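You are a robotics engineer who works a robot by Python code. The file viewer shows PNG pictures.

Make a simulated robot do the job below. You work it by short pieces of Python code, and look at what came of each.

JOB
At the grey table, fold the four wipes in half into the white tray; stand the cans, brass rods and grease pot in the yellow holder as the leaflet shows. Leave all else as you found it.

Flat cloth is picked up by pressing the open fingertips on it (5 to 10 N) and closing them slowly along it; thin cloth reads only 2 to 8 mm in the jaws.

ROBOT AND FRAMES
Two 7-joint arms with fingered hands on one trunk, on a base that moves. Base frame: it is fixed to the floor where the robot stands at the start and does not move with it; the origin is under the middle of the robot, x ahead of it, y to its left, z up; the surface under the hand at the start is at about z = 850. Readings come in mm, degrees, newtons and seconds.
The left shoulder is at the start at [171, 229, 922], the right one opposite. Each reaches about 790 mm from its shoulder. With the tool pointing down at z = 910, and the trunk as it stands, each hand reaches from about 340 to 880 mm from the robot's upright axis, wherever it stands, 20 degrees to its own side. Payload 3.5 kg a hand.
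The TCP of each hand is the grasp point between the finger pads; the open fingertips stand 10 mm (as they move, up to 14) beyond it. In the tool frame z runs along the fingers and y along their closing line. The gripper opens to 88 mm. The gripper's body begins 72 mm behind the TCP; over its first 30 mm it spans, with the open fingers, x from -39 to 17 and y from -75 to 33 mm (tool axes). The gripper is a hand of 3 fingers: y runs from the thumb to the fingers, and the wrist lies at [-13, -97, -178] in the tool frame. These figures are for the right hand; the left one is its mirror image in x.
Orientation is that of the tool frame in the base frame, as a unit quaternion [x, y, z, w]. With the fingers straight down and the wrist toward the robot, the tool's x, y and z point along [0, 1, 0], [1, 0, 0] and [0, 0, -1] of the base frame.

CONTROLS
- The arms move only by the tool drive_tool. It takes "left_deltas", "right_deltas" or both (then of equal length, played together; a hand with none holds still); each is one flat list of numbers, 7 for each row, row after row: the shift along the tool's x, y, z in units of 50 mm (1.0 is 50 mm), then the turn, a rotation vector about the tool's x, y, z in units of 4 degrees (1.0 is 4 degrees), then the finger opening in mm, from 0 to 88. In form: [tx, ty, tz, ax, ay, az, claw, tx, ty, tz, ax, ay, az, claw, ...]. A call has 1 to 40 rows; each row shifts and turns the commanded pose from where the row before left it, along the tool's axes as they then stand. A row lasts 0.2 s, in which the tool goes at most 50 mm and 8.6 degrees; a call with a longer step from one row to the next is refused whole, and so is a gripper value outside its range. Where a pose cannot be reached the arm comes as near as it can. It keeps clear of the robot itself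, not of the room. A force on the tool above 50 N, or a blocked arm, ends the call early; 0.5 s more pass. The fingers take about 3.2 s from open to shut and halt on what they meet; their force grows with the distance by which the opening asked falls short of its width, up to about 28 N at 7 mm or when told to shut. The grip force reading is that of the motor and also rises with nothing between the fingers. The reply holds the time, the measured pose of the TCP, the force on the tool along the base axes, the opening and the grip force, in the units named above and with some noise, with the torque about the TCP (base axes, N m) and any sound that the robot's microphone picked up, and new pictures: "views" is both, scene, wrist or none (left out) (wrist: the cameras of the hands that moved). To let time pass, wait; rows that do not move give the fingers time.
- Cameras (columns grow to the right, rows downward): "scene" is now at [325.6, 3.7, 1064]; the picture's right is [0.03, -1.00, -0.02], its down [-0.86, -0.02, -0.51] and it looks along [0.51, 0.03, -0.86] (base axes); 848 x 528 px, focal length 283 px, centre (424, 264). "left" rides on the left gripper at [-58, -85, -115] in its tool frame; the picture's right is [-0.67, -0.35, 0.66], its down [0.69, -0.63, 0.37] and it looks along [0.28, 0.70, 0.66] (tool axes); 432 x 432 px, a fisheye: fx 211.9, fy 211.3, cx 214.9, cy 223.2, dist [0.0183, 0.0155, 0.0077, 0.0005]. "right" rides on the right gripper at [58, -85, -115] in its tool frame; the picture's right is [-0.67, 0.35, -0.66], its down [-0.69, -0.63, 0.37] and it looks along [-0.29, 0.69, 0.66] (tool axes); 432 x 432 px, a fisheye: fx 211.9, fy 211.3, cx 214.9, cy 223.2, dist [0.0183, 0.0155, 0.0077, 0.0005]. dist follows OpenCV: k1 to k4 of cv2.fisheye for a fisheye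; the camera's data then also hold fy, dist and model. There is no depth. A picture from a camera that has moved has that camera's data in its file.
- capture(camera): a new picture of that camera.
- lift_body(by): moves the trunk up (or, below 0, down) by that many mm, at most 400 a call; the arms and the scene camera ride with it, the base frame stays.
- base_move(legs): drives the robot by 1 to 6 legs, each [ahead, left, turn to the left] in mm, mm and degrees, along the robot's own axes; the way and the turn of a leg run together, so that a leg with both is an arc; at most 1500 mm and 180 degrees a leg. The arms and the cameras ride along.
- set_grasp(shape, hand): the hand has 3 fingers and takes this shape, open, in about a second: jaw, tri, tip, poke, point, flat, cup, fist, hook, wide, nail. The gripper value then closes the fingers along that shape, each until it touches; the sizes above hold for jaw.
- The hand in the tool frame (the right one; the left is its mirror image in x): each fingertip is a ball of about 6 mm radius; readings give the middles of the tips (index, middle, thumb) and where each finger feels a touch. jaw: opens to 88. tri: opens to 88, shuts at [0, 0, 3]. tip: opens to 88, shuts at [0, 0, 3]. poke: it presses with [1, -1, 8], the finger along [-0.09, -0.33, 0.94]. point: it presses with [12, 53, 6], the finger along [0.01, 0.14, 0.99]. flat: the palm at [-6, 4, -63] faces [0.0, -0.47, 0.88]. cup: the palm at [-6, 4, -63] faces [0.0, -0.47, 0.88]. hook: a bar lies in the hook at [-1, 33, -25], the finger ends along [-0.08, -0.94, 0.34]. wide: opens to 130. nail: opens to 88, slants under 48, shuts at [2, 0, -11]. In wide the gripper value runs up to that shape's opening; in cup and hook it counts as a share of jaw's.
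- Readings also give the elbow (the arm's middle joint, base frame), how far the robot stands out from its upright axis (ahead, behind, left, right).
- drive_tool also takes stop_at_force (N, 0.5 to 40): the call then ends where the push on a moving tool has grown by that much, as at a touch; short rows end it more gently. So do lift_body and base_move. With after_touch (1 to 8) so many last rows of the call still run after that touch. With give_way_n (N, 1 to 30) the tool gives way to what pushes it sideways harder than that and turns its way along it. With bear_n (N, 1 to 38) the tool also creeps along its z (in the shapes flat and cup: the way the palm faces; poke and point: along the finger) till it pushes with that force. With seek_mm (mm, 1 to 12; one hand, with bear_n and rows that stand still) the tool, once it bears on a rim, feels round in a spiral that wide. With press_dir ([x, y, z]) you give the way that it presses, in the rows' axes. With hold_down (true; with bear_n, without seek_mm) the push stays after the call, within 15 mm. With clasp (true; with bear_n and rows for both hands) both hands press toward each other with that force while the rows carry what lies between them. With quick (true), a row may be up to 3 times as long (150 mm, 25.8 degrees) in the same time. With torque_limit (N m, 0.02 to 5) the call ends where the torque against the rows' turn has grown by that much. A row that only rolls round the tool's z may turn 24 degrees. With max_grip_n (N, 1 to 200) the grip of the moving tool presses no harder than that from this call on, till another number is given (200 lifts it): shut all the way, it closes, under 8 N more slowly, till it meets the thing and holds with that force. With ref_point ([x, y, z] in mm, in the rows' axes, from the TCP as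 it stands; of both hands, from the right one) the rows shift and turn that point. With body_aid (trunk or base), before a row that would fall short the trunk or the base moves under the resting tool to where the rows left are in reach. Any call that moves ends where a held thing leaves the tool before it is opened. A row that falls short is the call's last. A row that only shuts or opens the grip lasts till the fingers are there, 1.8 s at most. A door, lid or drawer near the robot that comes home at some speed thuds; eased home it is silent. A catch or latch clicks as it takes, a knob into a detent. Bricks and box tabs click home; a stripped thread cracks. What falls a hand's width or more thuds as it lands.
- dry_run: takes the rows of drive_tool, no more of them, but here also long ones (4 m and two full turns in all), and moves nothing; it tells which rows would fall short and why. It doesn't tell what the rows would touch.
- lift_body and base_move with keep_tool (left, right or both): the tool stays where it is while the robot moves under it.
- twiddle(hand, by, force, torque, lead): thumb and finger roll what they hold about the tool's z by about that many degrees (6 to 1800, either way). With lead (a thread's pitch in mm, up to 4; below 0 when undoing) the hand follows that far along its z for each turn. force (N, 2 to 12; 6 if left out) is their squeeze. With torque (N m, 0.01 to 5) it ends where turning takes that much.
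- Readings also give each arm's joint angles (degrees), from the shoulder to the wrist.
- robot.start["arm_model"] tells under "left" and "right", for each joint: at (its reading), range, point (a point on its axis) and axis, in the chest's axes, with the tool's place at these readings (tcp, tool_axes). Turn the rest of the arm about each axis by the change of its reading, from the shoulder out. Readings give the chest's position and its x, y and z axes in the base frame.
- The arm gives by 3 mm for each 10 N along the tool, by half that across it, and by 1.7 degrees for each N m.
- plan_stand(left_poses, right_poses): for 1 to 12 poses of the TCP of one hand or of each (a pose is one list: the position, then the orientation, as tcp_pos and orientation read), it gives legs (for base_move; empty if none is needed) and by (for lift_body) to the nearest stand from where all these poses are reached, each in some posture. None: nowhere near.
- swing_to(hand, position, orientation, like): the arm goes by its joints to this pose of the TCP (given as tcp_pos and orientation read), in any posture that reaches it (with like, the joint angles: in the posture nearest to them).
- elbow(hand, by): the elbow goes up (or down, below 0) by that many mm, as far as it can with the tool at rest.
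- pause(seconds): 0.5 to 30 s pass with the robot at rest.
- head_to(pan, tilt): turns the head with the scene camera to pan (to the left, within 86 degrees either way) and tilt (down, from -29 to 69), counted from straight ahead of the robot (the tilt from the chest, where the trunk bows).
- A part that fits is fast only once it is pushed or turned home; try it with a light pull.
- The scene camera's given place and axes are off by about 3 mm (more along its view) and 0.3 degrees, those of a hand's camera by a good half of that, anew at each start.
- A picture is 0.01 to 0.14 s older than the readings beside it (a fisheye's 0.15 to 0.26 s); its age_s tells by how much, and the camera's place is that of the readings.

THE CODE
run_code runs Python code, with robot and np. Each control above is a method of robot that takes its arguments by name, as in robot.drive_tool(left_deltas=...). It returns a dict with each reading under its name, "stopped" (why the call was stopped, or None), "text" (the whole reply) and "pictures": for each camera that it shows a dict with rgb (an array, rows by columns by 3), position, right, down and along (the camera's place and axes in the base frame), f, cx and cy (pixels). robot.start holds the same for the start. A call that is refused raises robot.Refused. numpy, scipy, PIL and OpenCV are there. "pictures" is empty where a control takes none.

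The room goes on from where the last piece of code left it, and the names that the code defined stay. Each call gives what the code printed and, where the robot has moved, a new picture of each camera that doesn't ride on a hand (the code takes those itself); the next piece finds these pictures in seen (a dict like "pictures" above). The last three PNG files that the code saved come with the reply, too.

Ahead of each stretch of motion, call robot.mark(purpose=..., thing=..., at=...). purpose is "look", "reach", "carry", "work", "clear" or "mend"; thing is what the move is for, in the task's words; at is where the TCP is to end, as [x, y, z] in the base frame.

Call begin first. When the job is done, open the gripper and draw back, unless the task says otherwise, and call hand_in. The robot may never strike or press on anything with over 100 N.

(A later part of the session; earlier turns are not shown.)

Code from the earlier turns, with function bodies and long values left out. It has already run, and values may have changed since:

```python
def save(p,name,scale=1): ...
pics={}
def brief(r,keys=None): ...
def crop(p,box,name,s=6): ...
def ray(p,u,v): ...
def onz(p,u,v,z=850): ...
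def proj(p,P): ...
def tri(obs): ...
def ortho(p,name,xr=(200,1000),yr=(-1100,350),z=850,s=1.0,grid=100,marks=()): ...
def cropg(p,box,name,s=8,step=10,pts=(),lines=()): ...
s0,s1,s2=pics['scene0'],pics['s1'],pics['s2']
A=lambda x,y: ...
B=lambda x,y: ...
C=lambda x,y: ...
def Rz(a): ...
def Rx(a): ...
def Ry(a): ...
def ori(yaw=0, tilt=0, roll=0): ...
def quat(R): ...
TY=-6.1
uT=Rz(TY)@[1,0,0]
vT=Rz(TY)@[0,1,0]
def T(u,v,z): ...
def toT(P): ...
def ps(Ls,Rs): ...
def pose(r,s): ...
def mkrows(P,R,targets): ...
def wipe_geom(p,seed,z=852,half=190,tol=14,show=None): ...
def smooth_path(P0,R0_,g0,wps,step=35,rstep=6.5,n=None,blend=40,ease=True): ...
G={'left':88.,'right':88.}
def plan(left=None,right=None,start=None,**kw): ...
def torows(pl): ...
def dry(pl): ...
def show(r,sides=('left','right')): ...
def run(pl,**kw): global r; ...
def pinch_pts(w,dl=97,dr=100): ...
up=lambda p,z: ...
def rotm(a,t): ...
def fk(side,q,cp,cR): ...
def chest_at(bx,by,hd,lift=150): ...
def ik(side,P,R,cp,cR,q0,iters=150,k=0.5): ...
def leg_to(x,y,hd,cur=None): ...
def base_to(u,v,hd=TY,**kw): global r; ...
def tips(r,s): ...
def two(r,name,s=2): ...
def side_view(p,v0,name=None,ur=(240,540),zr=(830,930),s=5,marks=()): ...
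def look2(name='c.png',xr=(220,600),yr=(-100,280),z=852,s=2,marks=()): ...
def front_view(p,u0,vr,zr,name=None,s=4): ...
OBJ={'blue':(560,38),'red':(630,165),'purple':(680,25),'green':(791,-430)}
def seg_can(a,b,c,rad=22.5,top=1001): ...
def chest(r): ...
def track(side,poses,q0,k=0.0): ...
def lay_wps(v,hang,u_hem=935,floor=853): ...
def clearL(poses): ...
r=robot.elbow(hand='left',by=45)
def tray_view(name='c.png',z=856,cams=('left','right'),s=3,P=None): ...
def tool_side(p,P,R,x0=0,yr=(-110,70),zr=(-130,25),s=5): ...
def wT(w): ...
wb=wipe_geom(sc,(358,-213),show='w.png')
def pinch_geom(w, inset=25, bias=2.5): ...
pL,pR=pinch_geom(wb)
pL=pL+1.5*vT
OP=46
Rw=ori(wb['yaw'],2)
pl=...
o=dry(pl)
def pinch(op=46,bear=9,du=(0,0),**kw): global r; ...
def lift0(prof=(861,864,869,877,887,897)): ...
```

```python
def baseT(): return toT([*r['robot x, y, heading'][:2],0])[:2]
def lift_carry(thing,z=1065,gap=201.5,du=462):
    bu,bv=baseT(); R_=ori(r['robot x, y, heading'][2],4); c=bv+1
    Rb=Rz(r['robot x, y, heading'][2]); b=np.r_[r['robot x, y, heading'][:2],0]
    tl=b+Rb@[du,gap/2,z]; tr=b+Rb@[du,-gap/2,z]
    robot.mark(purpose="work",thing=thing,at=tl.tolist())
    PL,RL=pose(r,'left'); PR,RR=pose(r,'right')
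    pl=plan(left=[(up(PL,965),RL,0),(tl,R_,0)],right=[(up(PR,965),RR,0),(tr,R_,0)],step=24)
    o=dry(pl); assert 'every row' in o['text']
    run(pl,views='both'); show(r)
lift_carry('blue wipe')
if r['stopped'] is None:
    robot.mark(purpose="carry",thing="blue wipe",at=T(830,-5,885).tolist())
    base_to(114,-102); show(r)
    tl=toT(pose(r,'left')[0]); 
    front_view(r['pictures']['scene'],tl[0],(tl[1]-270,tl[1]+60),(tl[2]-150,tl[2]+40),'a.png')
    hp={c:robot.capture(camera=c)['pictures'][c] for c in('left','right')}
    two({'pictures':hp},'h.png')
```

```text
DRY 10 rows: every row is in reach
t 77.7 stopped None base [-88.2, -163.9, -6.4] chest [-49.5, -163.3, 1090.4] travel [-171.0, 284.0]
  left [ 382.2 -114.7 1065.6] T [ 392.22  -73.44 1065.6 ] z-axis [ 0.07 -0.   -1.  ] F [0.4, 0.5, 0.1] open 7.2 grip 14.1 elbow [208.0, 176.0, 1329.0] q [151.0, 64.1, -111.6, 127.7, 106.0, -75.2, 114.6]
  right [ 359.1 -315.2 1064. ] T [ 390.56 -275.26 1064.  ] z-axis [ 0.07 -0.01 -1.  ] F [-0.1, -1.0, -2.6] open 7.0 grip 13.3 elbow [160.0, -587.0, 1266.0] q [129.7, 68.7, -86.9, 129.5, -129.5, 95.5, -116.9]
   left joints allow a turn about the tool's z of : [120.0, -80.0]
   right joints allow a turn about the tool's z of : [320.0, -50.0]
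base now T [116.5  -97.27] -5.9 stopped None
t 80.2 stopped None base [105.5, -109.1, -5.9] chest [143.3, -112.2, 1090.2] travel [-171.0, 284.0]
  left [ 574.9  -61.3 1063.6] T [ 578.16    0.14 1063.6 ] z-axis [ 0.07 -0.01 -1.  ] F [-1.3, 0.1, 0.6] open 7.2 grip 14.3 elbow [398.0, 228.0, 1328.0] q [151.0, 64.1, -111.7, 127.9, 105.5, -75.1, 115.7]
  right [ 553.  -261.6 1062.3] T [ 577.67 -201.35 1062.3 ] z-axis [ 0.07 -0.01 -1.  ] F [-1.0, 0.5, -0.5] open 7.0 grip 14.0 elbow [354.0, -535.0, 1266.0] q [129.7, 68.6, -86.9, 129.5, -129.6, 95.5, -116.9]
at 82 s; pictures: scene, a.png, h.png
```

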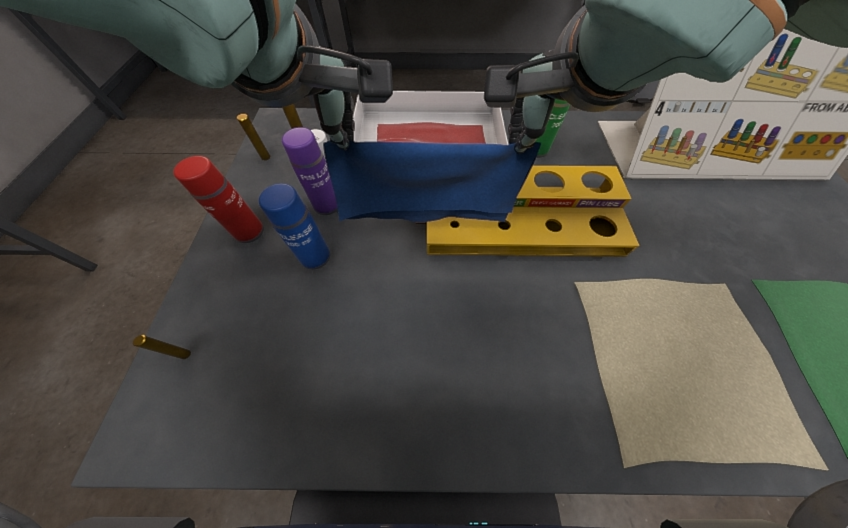

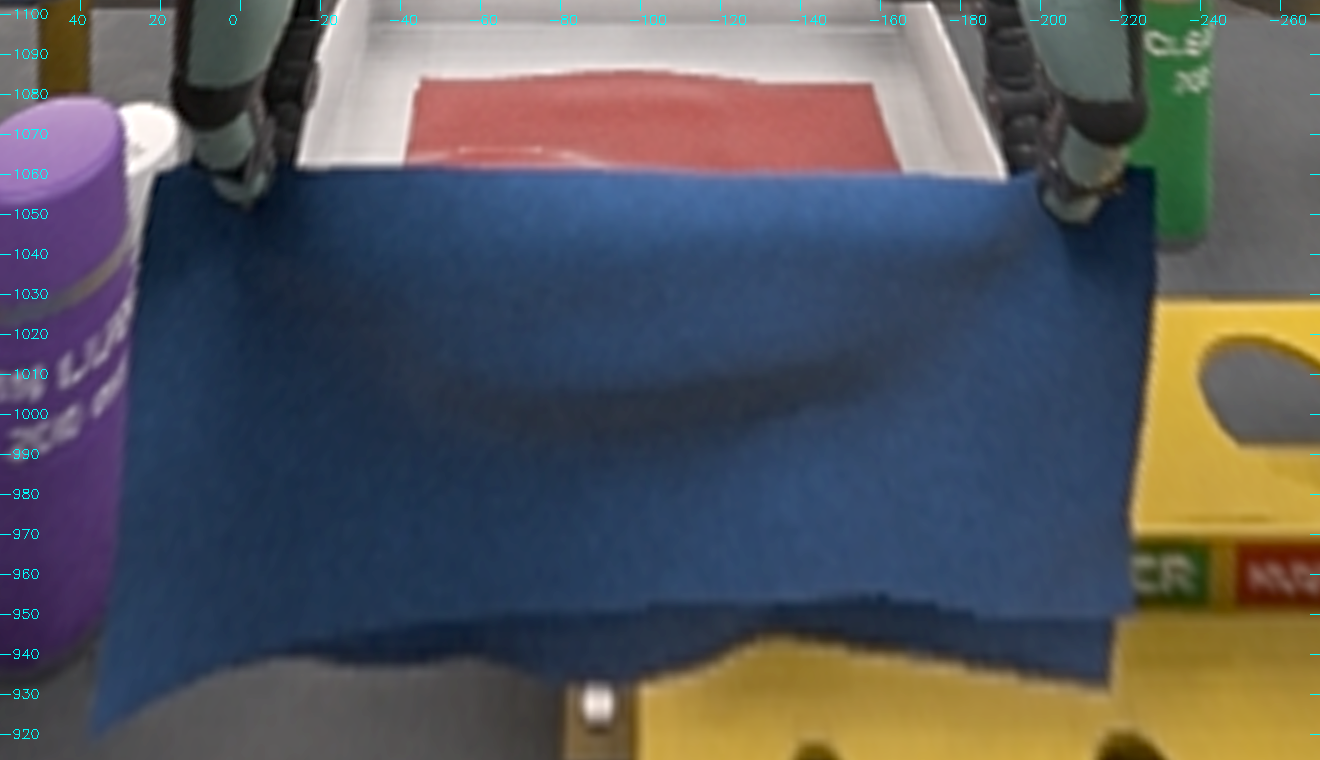

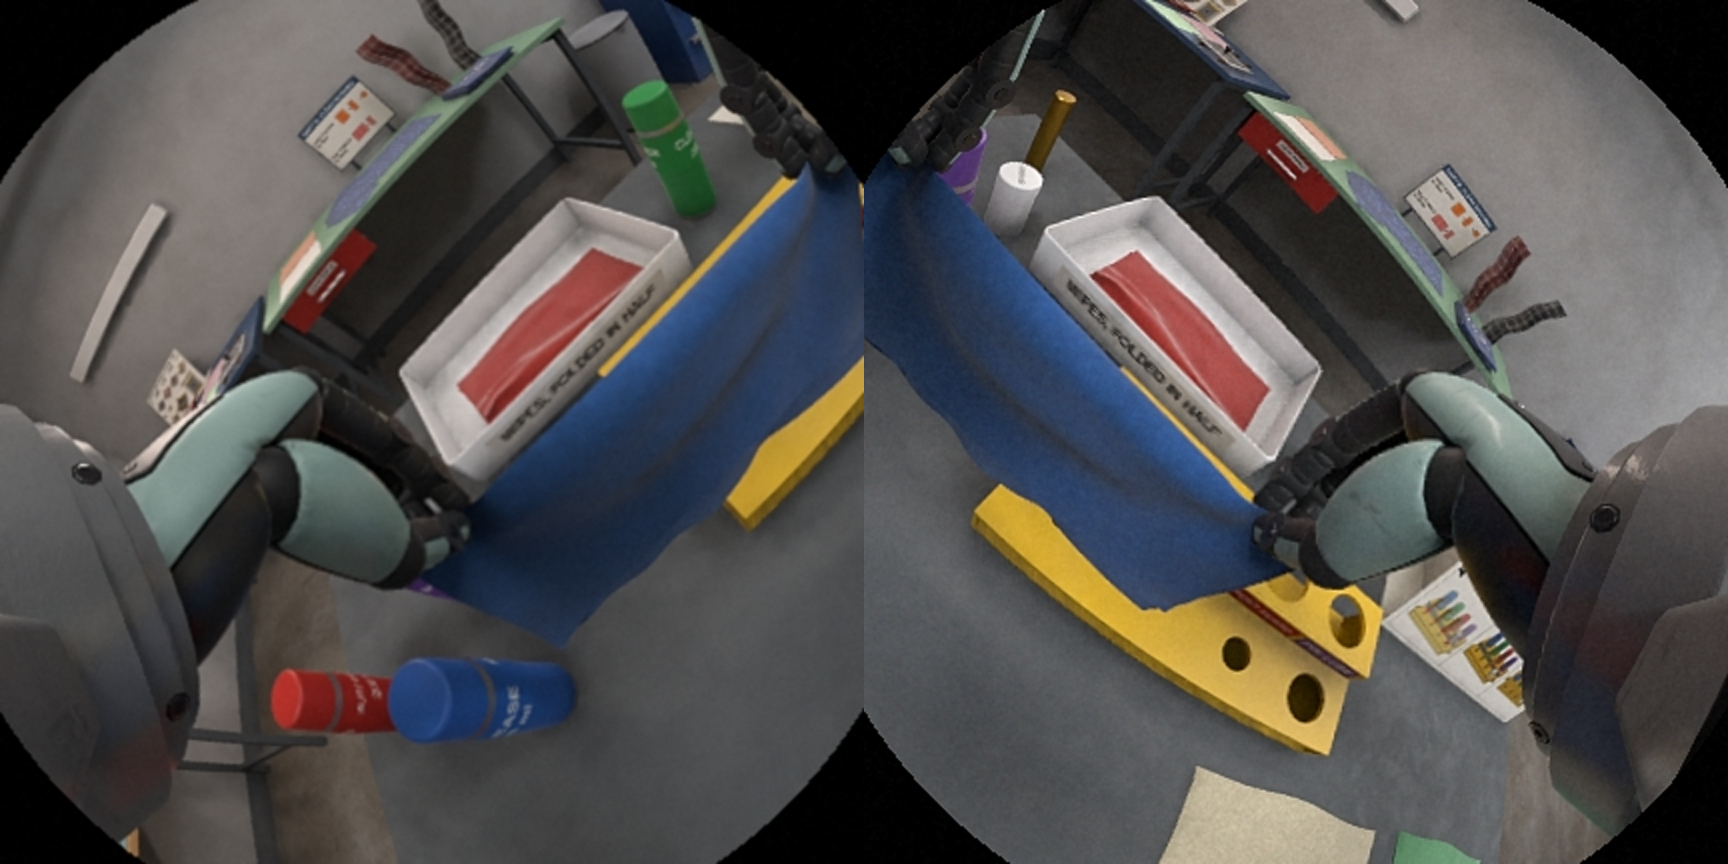

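```python
def lay(thing,hang=(125,125),stack=858,vs=(-5,-206.5),ue=821,go=True):
    W={}
    for s,h,v in zip(('left','right'),hang,vs):
        zt=854+h; zf=stack+22; zc=max(pose(r,s)[0][2],912+h+22); ue_=ue+(125-h)*0.8
        W[s]=([(T(790,v,zc),ori(TY,16),0),(T(938,v,zt+55),ori(TY,27),0),(T(942,v,zt+14),ori(TY,27),0)],
              [(T(938,v,zt+2),ori(TY,26),0),(T(921,v,zt-11),ori(TY,24),0),(T((921+ue_+12)/2,v,(zt-11+zf+10)/2),ori(TY,16),0),(T(ue_+12,v,zf+10),ori(TY,10),0),(T(ue_,v,zf),ori(TY,8),0)])
    A_=plan(left=W['left'][0],right=W['right'][0],step=30)
    B_=plan(left=W['left'][1],right=W['right'][1],start={s:A_[s][-1][:2] for s in A_},step=17,blend=12)
    pl={s:A_[s][:-1]+B_[s] for s in A_}
    o=dry(pl)
    tr=track('left',pl['left'],r['left_joint angles'])
    cl=min(seg_can(t[3][3],t[3][5],OBJ[c]) for t in tr for c in('blue','purple','red')); print('min clearance of forearm axis',round(cl),'end elbow',toT(tr[-1][3][3]).round())
    if go and 'every row' in o['text'] and cl>66:
        robot.mark(purpose="carry",thing=thing,at=pl['left'][-1][0].tolist())
        run(pl,views='both'); show(r); two(r,'h.png'); tray_view(P=r['pictures'],z=stack+2)
lay('blue wipe',(125,123),stack=858)
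```

```text
DRY 27 rows: every row is in reach
min clearance of forearm axis 72 end elbow [ 505.  183. 1160.]
t 89.3 stopped None base [105.3, -109.1, -5.9] chest [142.6, -112.8, 1091.0] travel [-171.0, 284.0]
  left [814.9 -92.6 881.5] T [820.13  -5.48 881.5 ] z-axis [ 0.14 -0.02 -0.99] F [-3.1, -0.9, 0.6] open 7.2 grip 13.9 elbow [519.0, 132.0, 1167.0] q [112.4, 38.2, -111.8, 74.1, 76.7, -49.1, 95.3]
  right [ 795.4 -292.9  882.2] T [ 822.02 -206.72  882.2 ] z-axis [ 0.14 -0.01 -0.99] F [0.0, -0.7, -0.3] open 6.7 grip 14.3 elbow [454.0, -467.0, 1124.0] q [101.0, 43.5, -92.8, 75.8, -141.0, 60.0, -122.3]
   left joints allow a turn about the tool's z of : [20.0, -70.0]
   right joints allow a turn about the tool's z of : [70.0, -30.0]
at 89 s; pictures: scene, h.png, c.png
```

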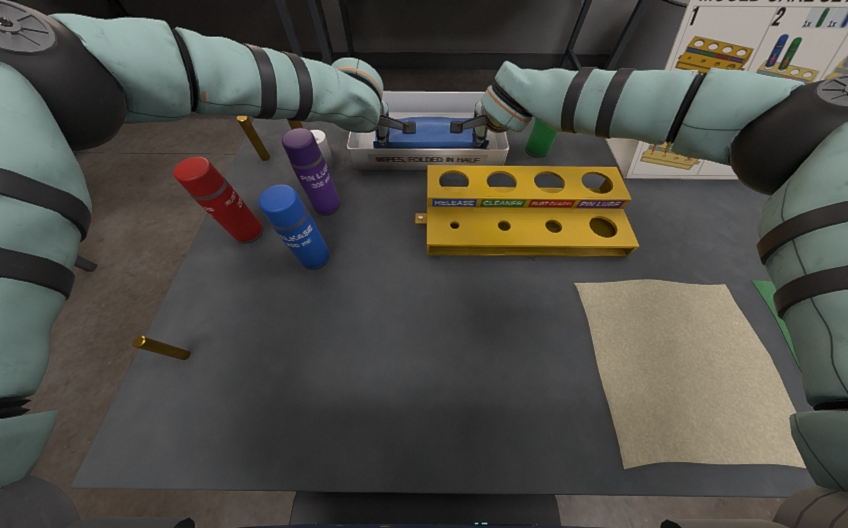

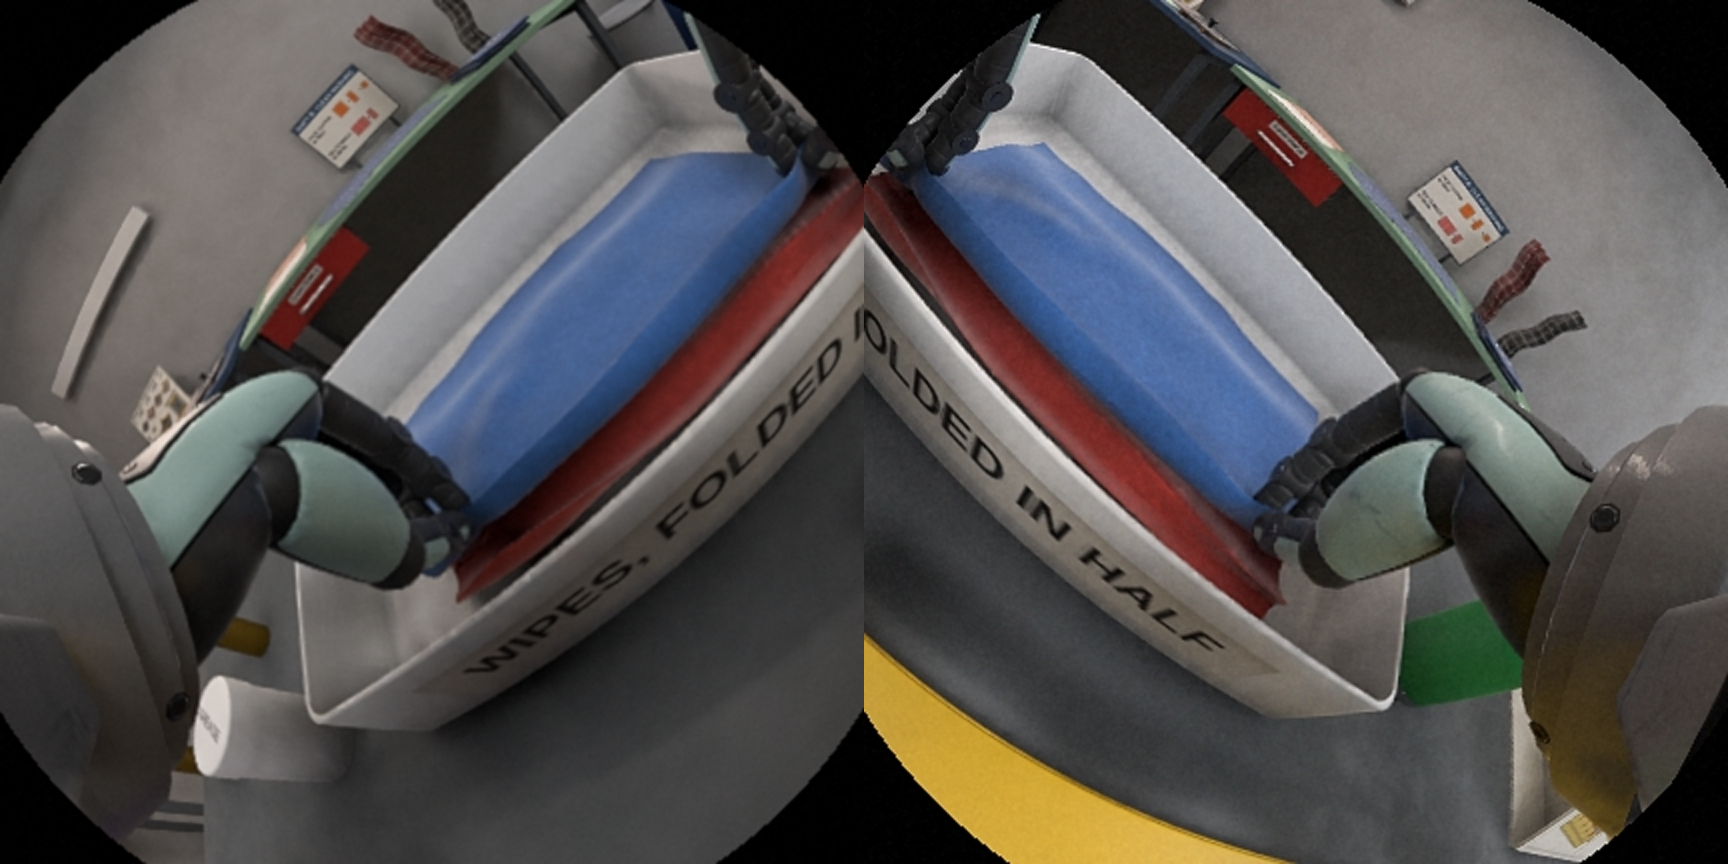

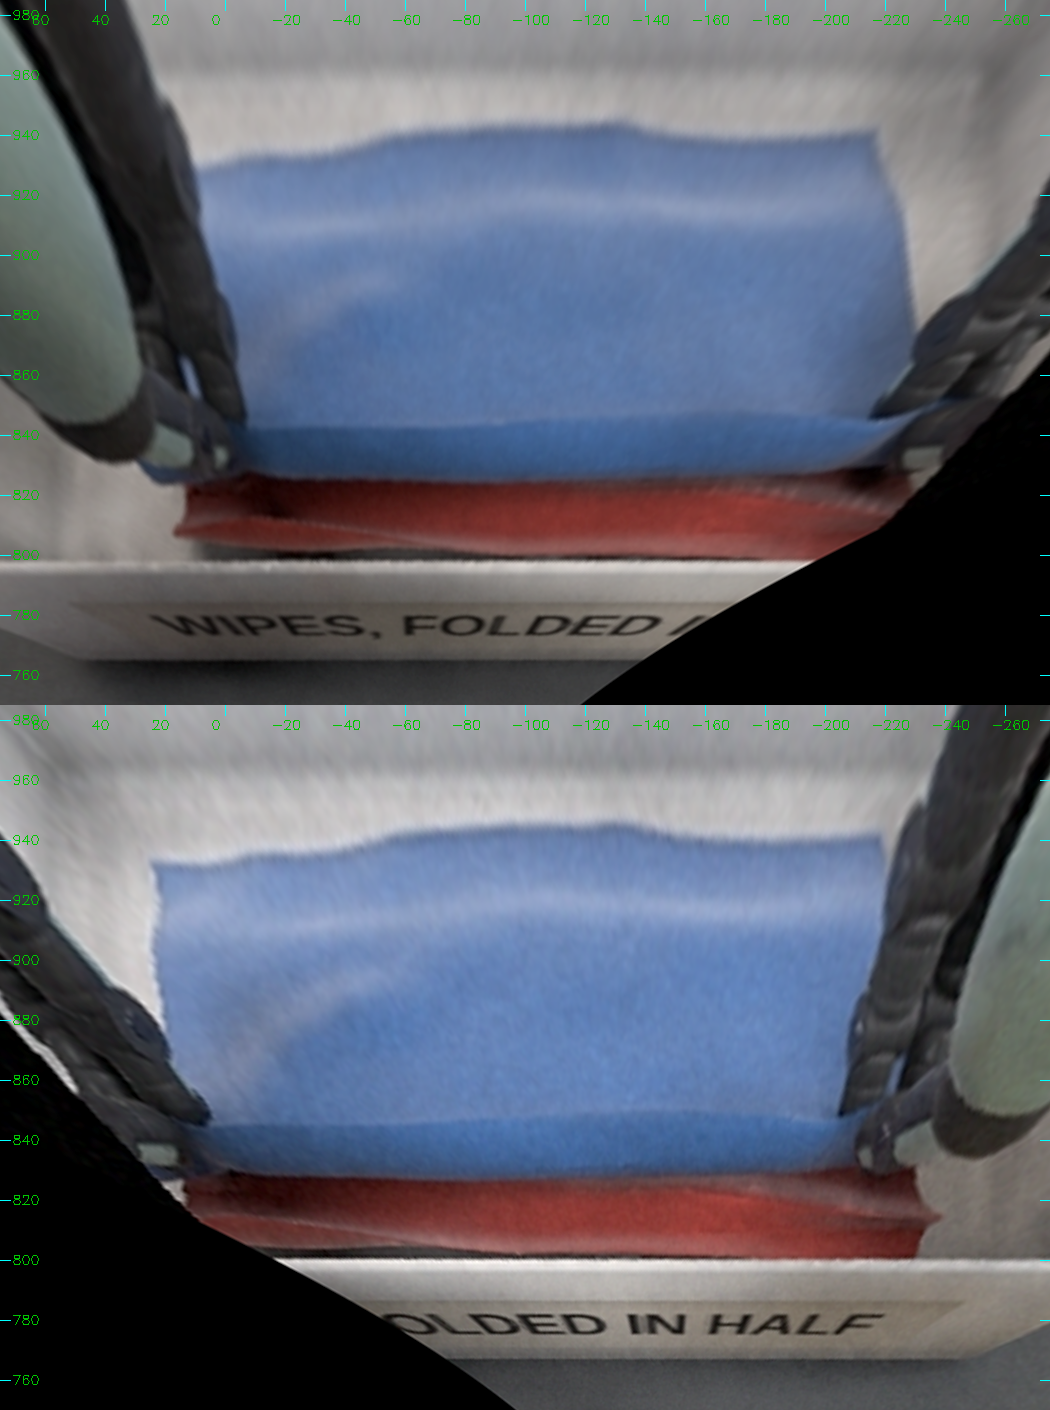

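```python
def release(thing,op=46):
    W={}
    for s in('left','right'):
        u,v,z=toT(pose(r,s)[0]); R8=ori(TY,8); R4=ori(TY,4)
        W[s]=[(T(u,v,z-1),R8,20),(T(u-3,v,z+2),ori(TY,7),20),(T(u-8,v,z+10),R4,20),(T(u-14,v,z+25),R4,22),(T(u-21,v,z+50),R4,28),(T(u-28,v,965),ori(TY,3),34),(T(u-33,v,976),ori(TY,2),op-4)]
    robot.mark(purpose="clear",thing=thing,at=W['left'][-1][0].tolist())
    run(W,views='both'); show(r)
    two(r,'h.png')
release('blue wipe'); tray_view(P=r['pictures'],z=861)
pics['s10']=sc=r['pictures']['scene']
for c in('left','right'): pics[c+'10']=r['pictures'][c]
wc=wipe_geom(sc,(337,-505),show='w.png',tol=8); print(wT(wc)); pinch_geom(wc)
print(wT(wipe_geom(s2,(337,-505),tol=8)))
```

```text
t 91.2 stopped None base [105.3, -109.1, -5.9] chest [142.8, -112.8, 1090.5] travel [-171.0, 284.0]
  left [781.7 -89.6 975.4] T [786.8   -6.03 975.4 ] z-axis [ 0.03  0.   -1.  ] F [-0.9, -0.3, 1.1] open 39.8 grip 0.1 elbow [500.0, 151.0, 1223.0] q [122.2, 44.6, -107.3, 79.4, 98.8, -61.2, 84.3]
  right [ 762.5 -289.3  974.9] T [ 788.92 -206.64  974.9 ] z-axis [ 0.04 -0.   -1.  ] F [0.2, -1.4, -1.1] open 40.3 grip 0.1 elbow [438.0, -480.0, 1181.0] q [110.9, 49.5, -89.9, 81.3, -128.1, 72.3, -135.7]
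   left joints allow a turn about the tool's z of : [90.0, -70.0]
   right joints allow a turn about the tool's z of : [80.0, -20.0]
([array([ 500.9, -343.7]), array([ 500.4, -593.2]), array([ 250.3, -587.2]), array([ 251.4, -338.7])], array([ 375.7, -465.7]), array([ 380.2, -468.3]), np.float64(-6.8), 250, 249)
edges 122.8 -131.2 pinch T [ 381.25 -369.97] [ 378.56 -569.95]
([array([ 505.3, -347.3]), array([ 501.9, -593. ]), array([ 252. , -589.1]), array([ 250.8, -337.3])], array([ 377.5, -466.7]), array([ 380.5, -468.3]), np.float64(-7.0), 252, 249)
at 91 s; pictures: scene, h.png, c.png, w.png
```

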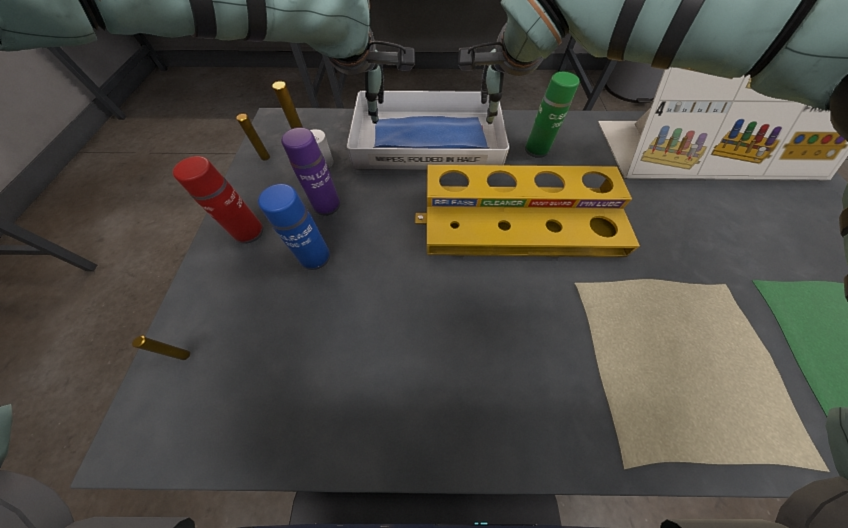

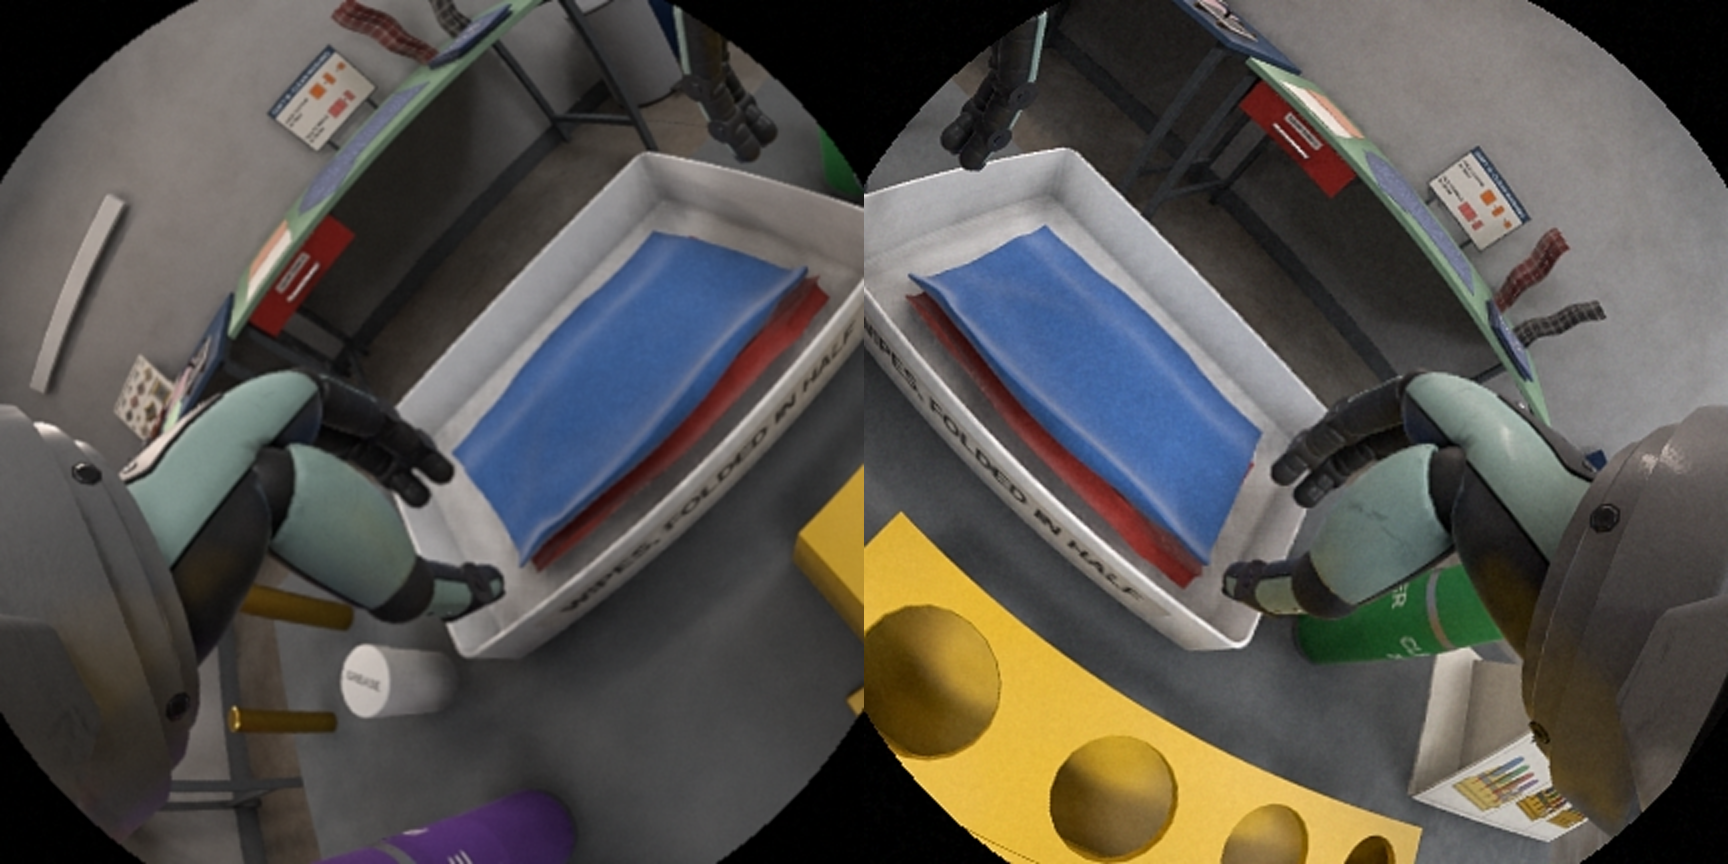

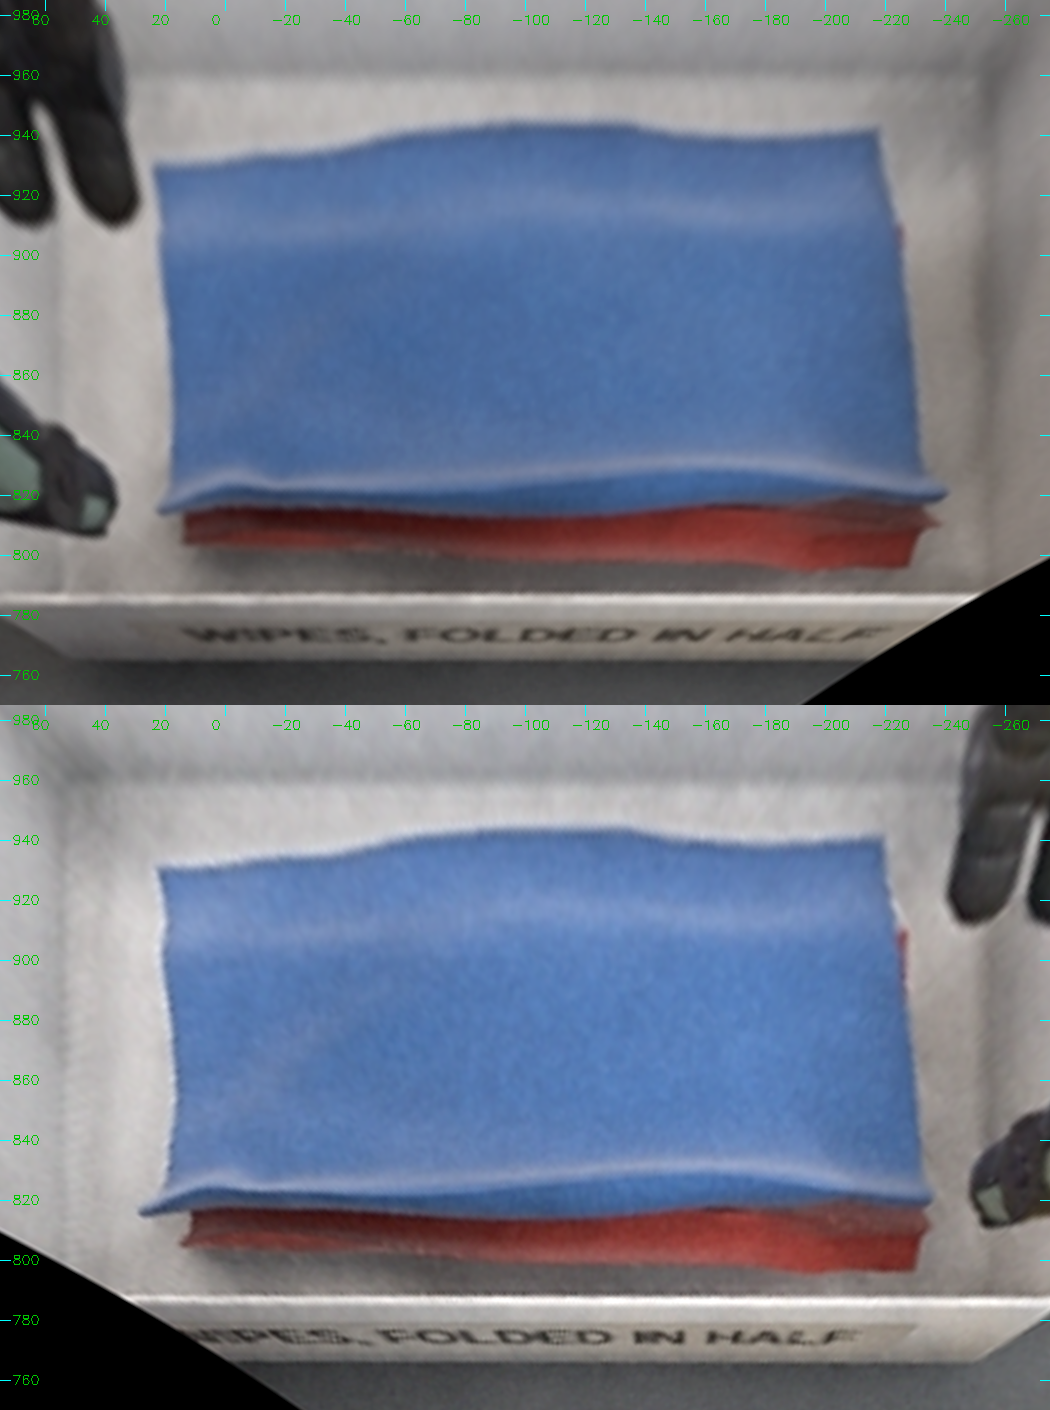

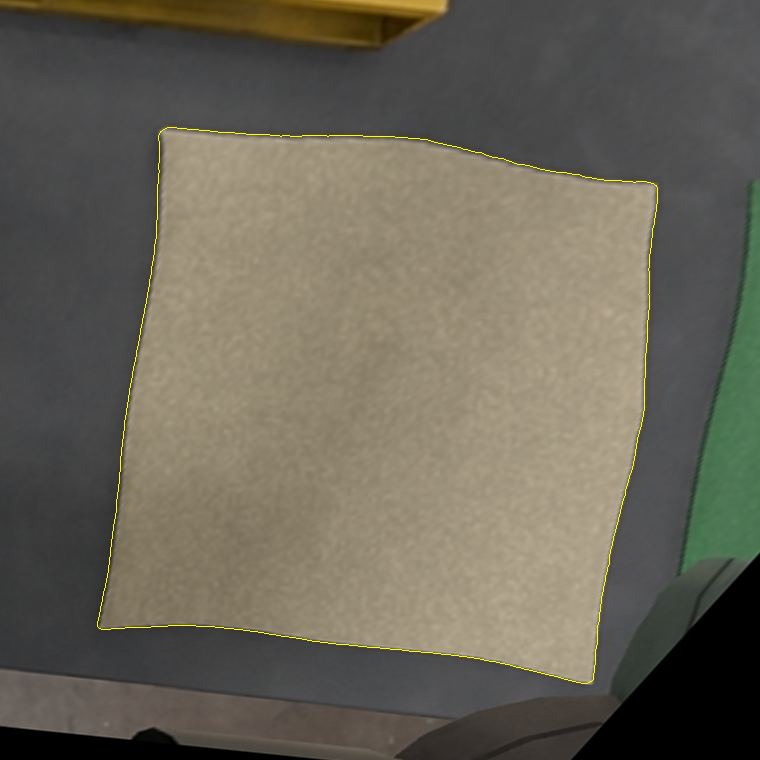

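```python
def approach_wipe(thing,w,pL,pR):
    Rw=ori(w['yaw'],2)
    robot.mark(purpose="reach",thing=thing,at=up(pL,862).tolist())
    pl=plan(left=[(up(pL+40*uT,950),Rw,OP),(up(pL,905),Rw,OP),(up(pL,865),Rw,OP)],right=[(up(pR+40*uT,950),Rw,OP),(up(pR,905),Rw,OP),(up(pR,865),Rw,OP)],step=32,blend=25)
    o=dry(pl)
    if 'every row' in o['text']:
        run(pl); show(r)
        c=w['cen']
        return look2(xr=(int(c[0])-190,int(c[0])+190),yr=(int(c[1])-190,int(c[1])+190),marks=[tuple(x) for x in w['cor']])
pL,pR=pinch_geom(wc,bias=4); pL=pL+1.5*vT
robot.mark(purpose="reach",thing="beige wipe",at=up(pL,862).tolist())
base_to(-70,-458)
sc=r['pictures']['scene']; pics['s11']=sc
w2=wipe_geom(sc,(337,-505),tol=8); print(wT(w2)); qL,qR=pinch_geom(w2,bias=4); qL=qL+1.5*vT
if np.linalg.norm(qL-pL)<6 and np.linalg.norm(qR-pR)<6: pL=(pL+qL)/2; pR=(pR+qR)/2
ps_=approach_wipe('beige wipe',wc,pL,pR)
```

```text
edges 122.8 -131.2 pinch T [ 382.75 -369.98] [ 380.06 -569.97]
base now T [ -72.2  -454.65] -6.1 stopped None
([array([ 505.7, -346.2]), array([ 503.3, -592.4]), array([ 248.9, -588.4]), array([ 251.2, -341.7])], array([ 377.3, -467.2]), array([ 381.4, -469.8]), np.float64(-6.8), 254, 246)
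edges 123.6 -131.9 pinch T [ 384.62 -371.43] [ 381.25 -571.41]
DRY 11 rows: every row is in reach
t 97.6 stopped None base [-120.0, -444.3, -6.1] chest [-80.5, -449.5, 1089.2] travel [-171.0, 283.0]
  left [ 341.9 -408.1  864.5] T [ 383.33 -369.46  864.5 ] z-axis [ 0.03 -0.   -1.  ] F [-2.2, 2.4, 0.2] open 44.9 grip 0.0 elbow [273.0, -166.0, 1227.0] q [123.7, 48.7, -117.7, 132.1, 69.0, -76.8, 145.9]
  right [ 317.2 -607.9  865. ] T [ 380.   -570.75  865.  ] z-axis [ 0.04 -0.   -1.  ] F [2.9, 1.0, 1.1] open 45.1 grip 0.0 elbow [188.0, -868.0, 1163.0] q [106.2, 59.4, -100.8, 135.8, -162.6, 90.8, -94.7]
   left joints allow a turn about the tool's z of : [360.0, -30.0]
   right joints allow a turn about the tool's z of : [310.0, -60.0]
at 98 s; pictures: scene, c.png
```

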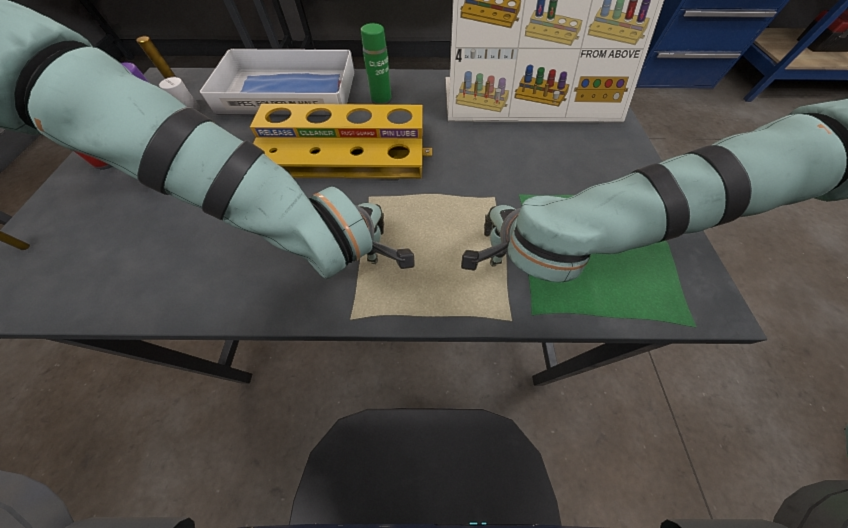

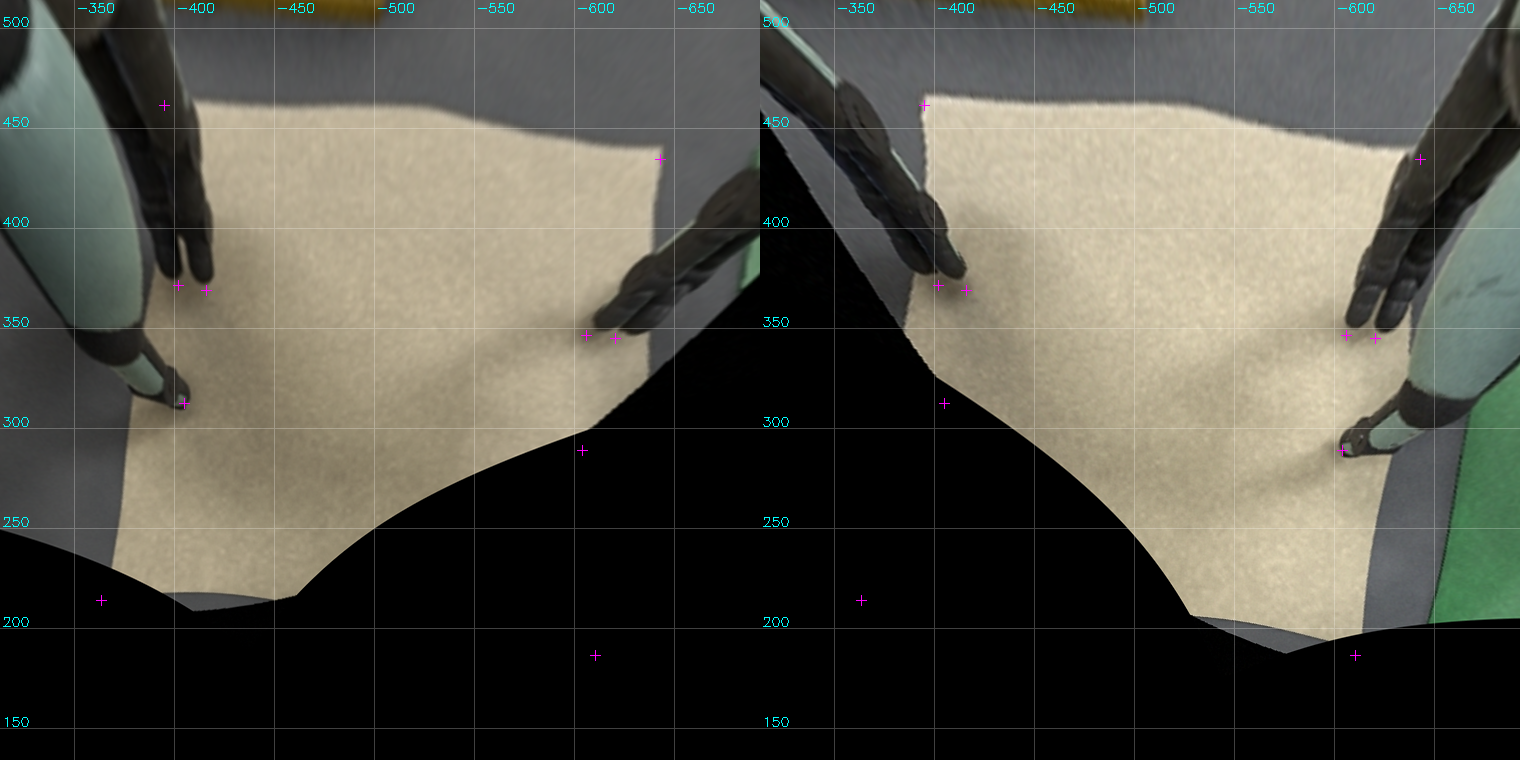

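```python
robot.mark(purpose="work",thing="beige wipe",at=up(pL,859).tolist())
pinch(OP,9,du=(0,1.5),views='both')
c=wc['cen']; ps_=look2(xr=(int(c[0])-190,int(c[0])+190),yr=(int(c[1])-190,int(c[1])+190),marks=[tuple(x) for x in wc['cor']])
two(r,'h0.png')
if r['stopped'] is None and min(r['left_finger_force'],r['right_finger_force'])>5:
    robot.mark(purpose="work",thing="beige wipe",at=up(pL,900).tolist()); lift0()
```

```text
t 99.3 stopped stopped in row 4 (left hand): the held thing left the tool; the commanded pose is now the measured one base [-119.9, -444.3, -6.1] chest [-79.6, -449.9, 1089.0] travel [-170.0, 284.0]
  left [ 342.6 -408.4  860.5] T [ 384.06 -369.68  860.5 ] z-axis [ 0.03 -0.   -1.  ] F [1.4, 1.1, 3.8] open 34.8 grip 0.0 elbow [274.0, -166.0, 1224.0] q [123.1, 48.6, -117.7, 131.8, 68.8, -76.4, 145.4]
  right [ 319.9 -607.9  860.1] T [ 382.69 -570.46  860.1 ] z-axis [ 0.03  0.   -1.  ] F [0.3, 0.5, -0.1] open 28.1 grip 13.8 elbow [189.0, -868.0, 1159.0] q [105.5, 59.2, -100.7, 134.9, -162.3, 89.9, -94.9]
   left_mean force : [-3.26, 2.44, 6.72]
   right_mean force : [-1.05, -0.58, 6.16]
   left joints allow a turn about the tool's z of : [360.0, -30.0]
   right joints allow a turn about the tool's z of : [310.0, -60.0]
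   stopped in row 4 (left hand) : the held thing left the tool; the commanded pose is now the measured one
[[-5.2, 23.2, 3.6], [10.1, 23.4, 3.1], [0.1, -21.7, 2.4]] [[4.9, 12.3, 1.4], [-9.3, 19.2, 2.0], [0.7, -10.2, -0.6]]
at 100 s; pictures: scene, c.png, h0.png
```

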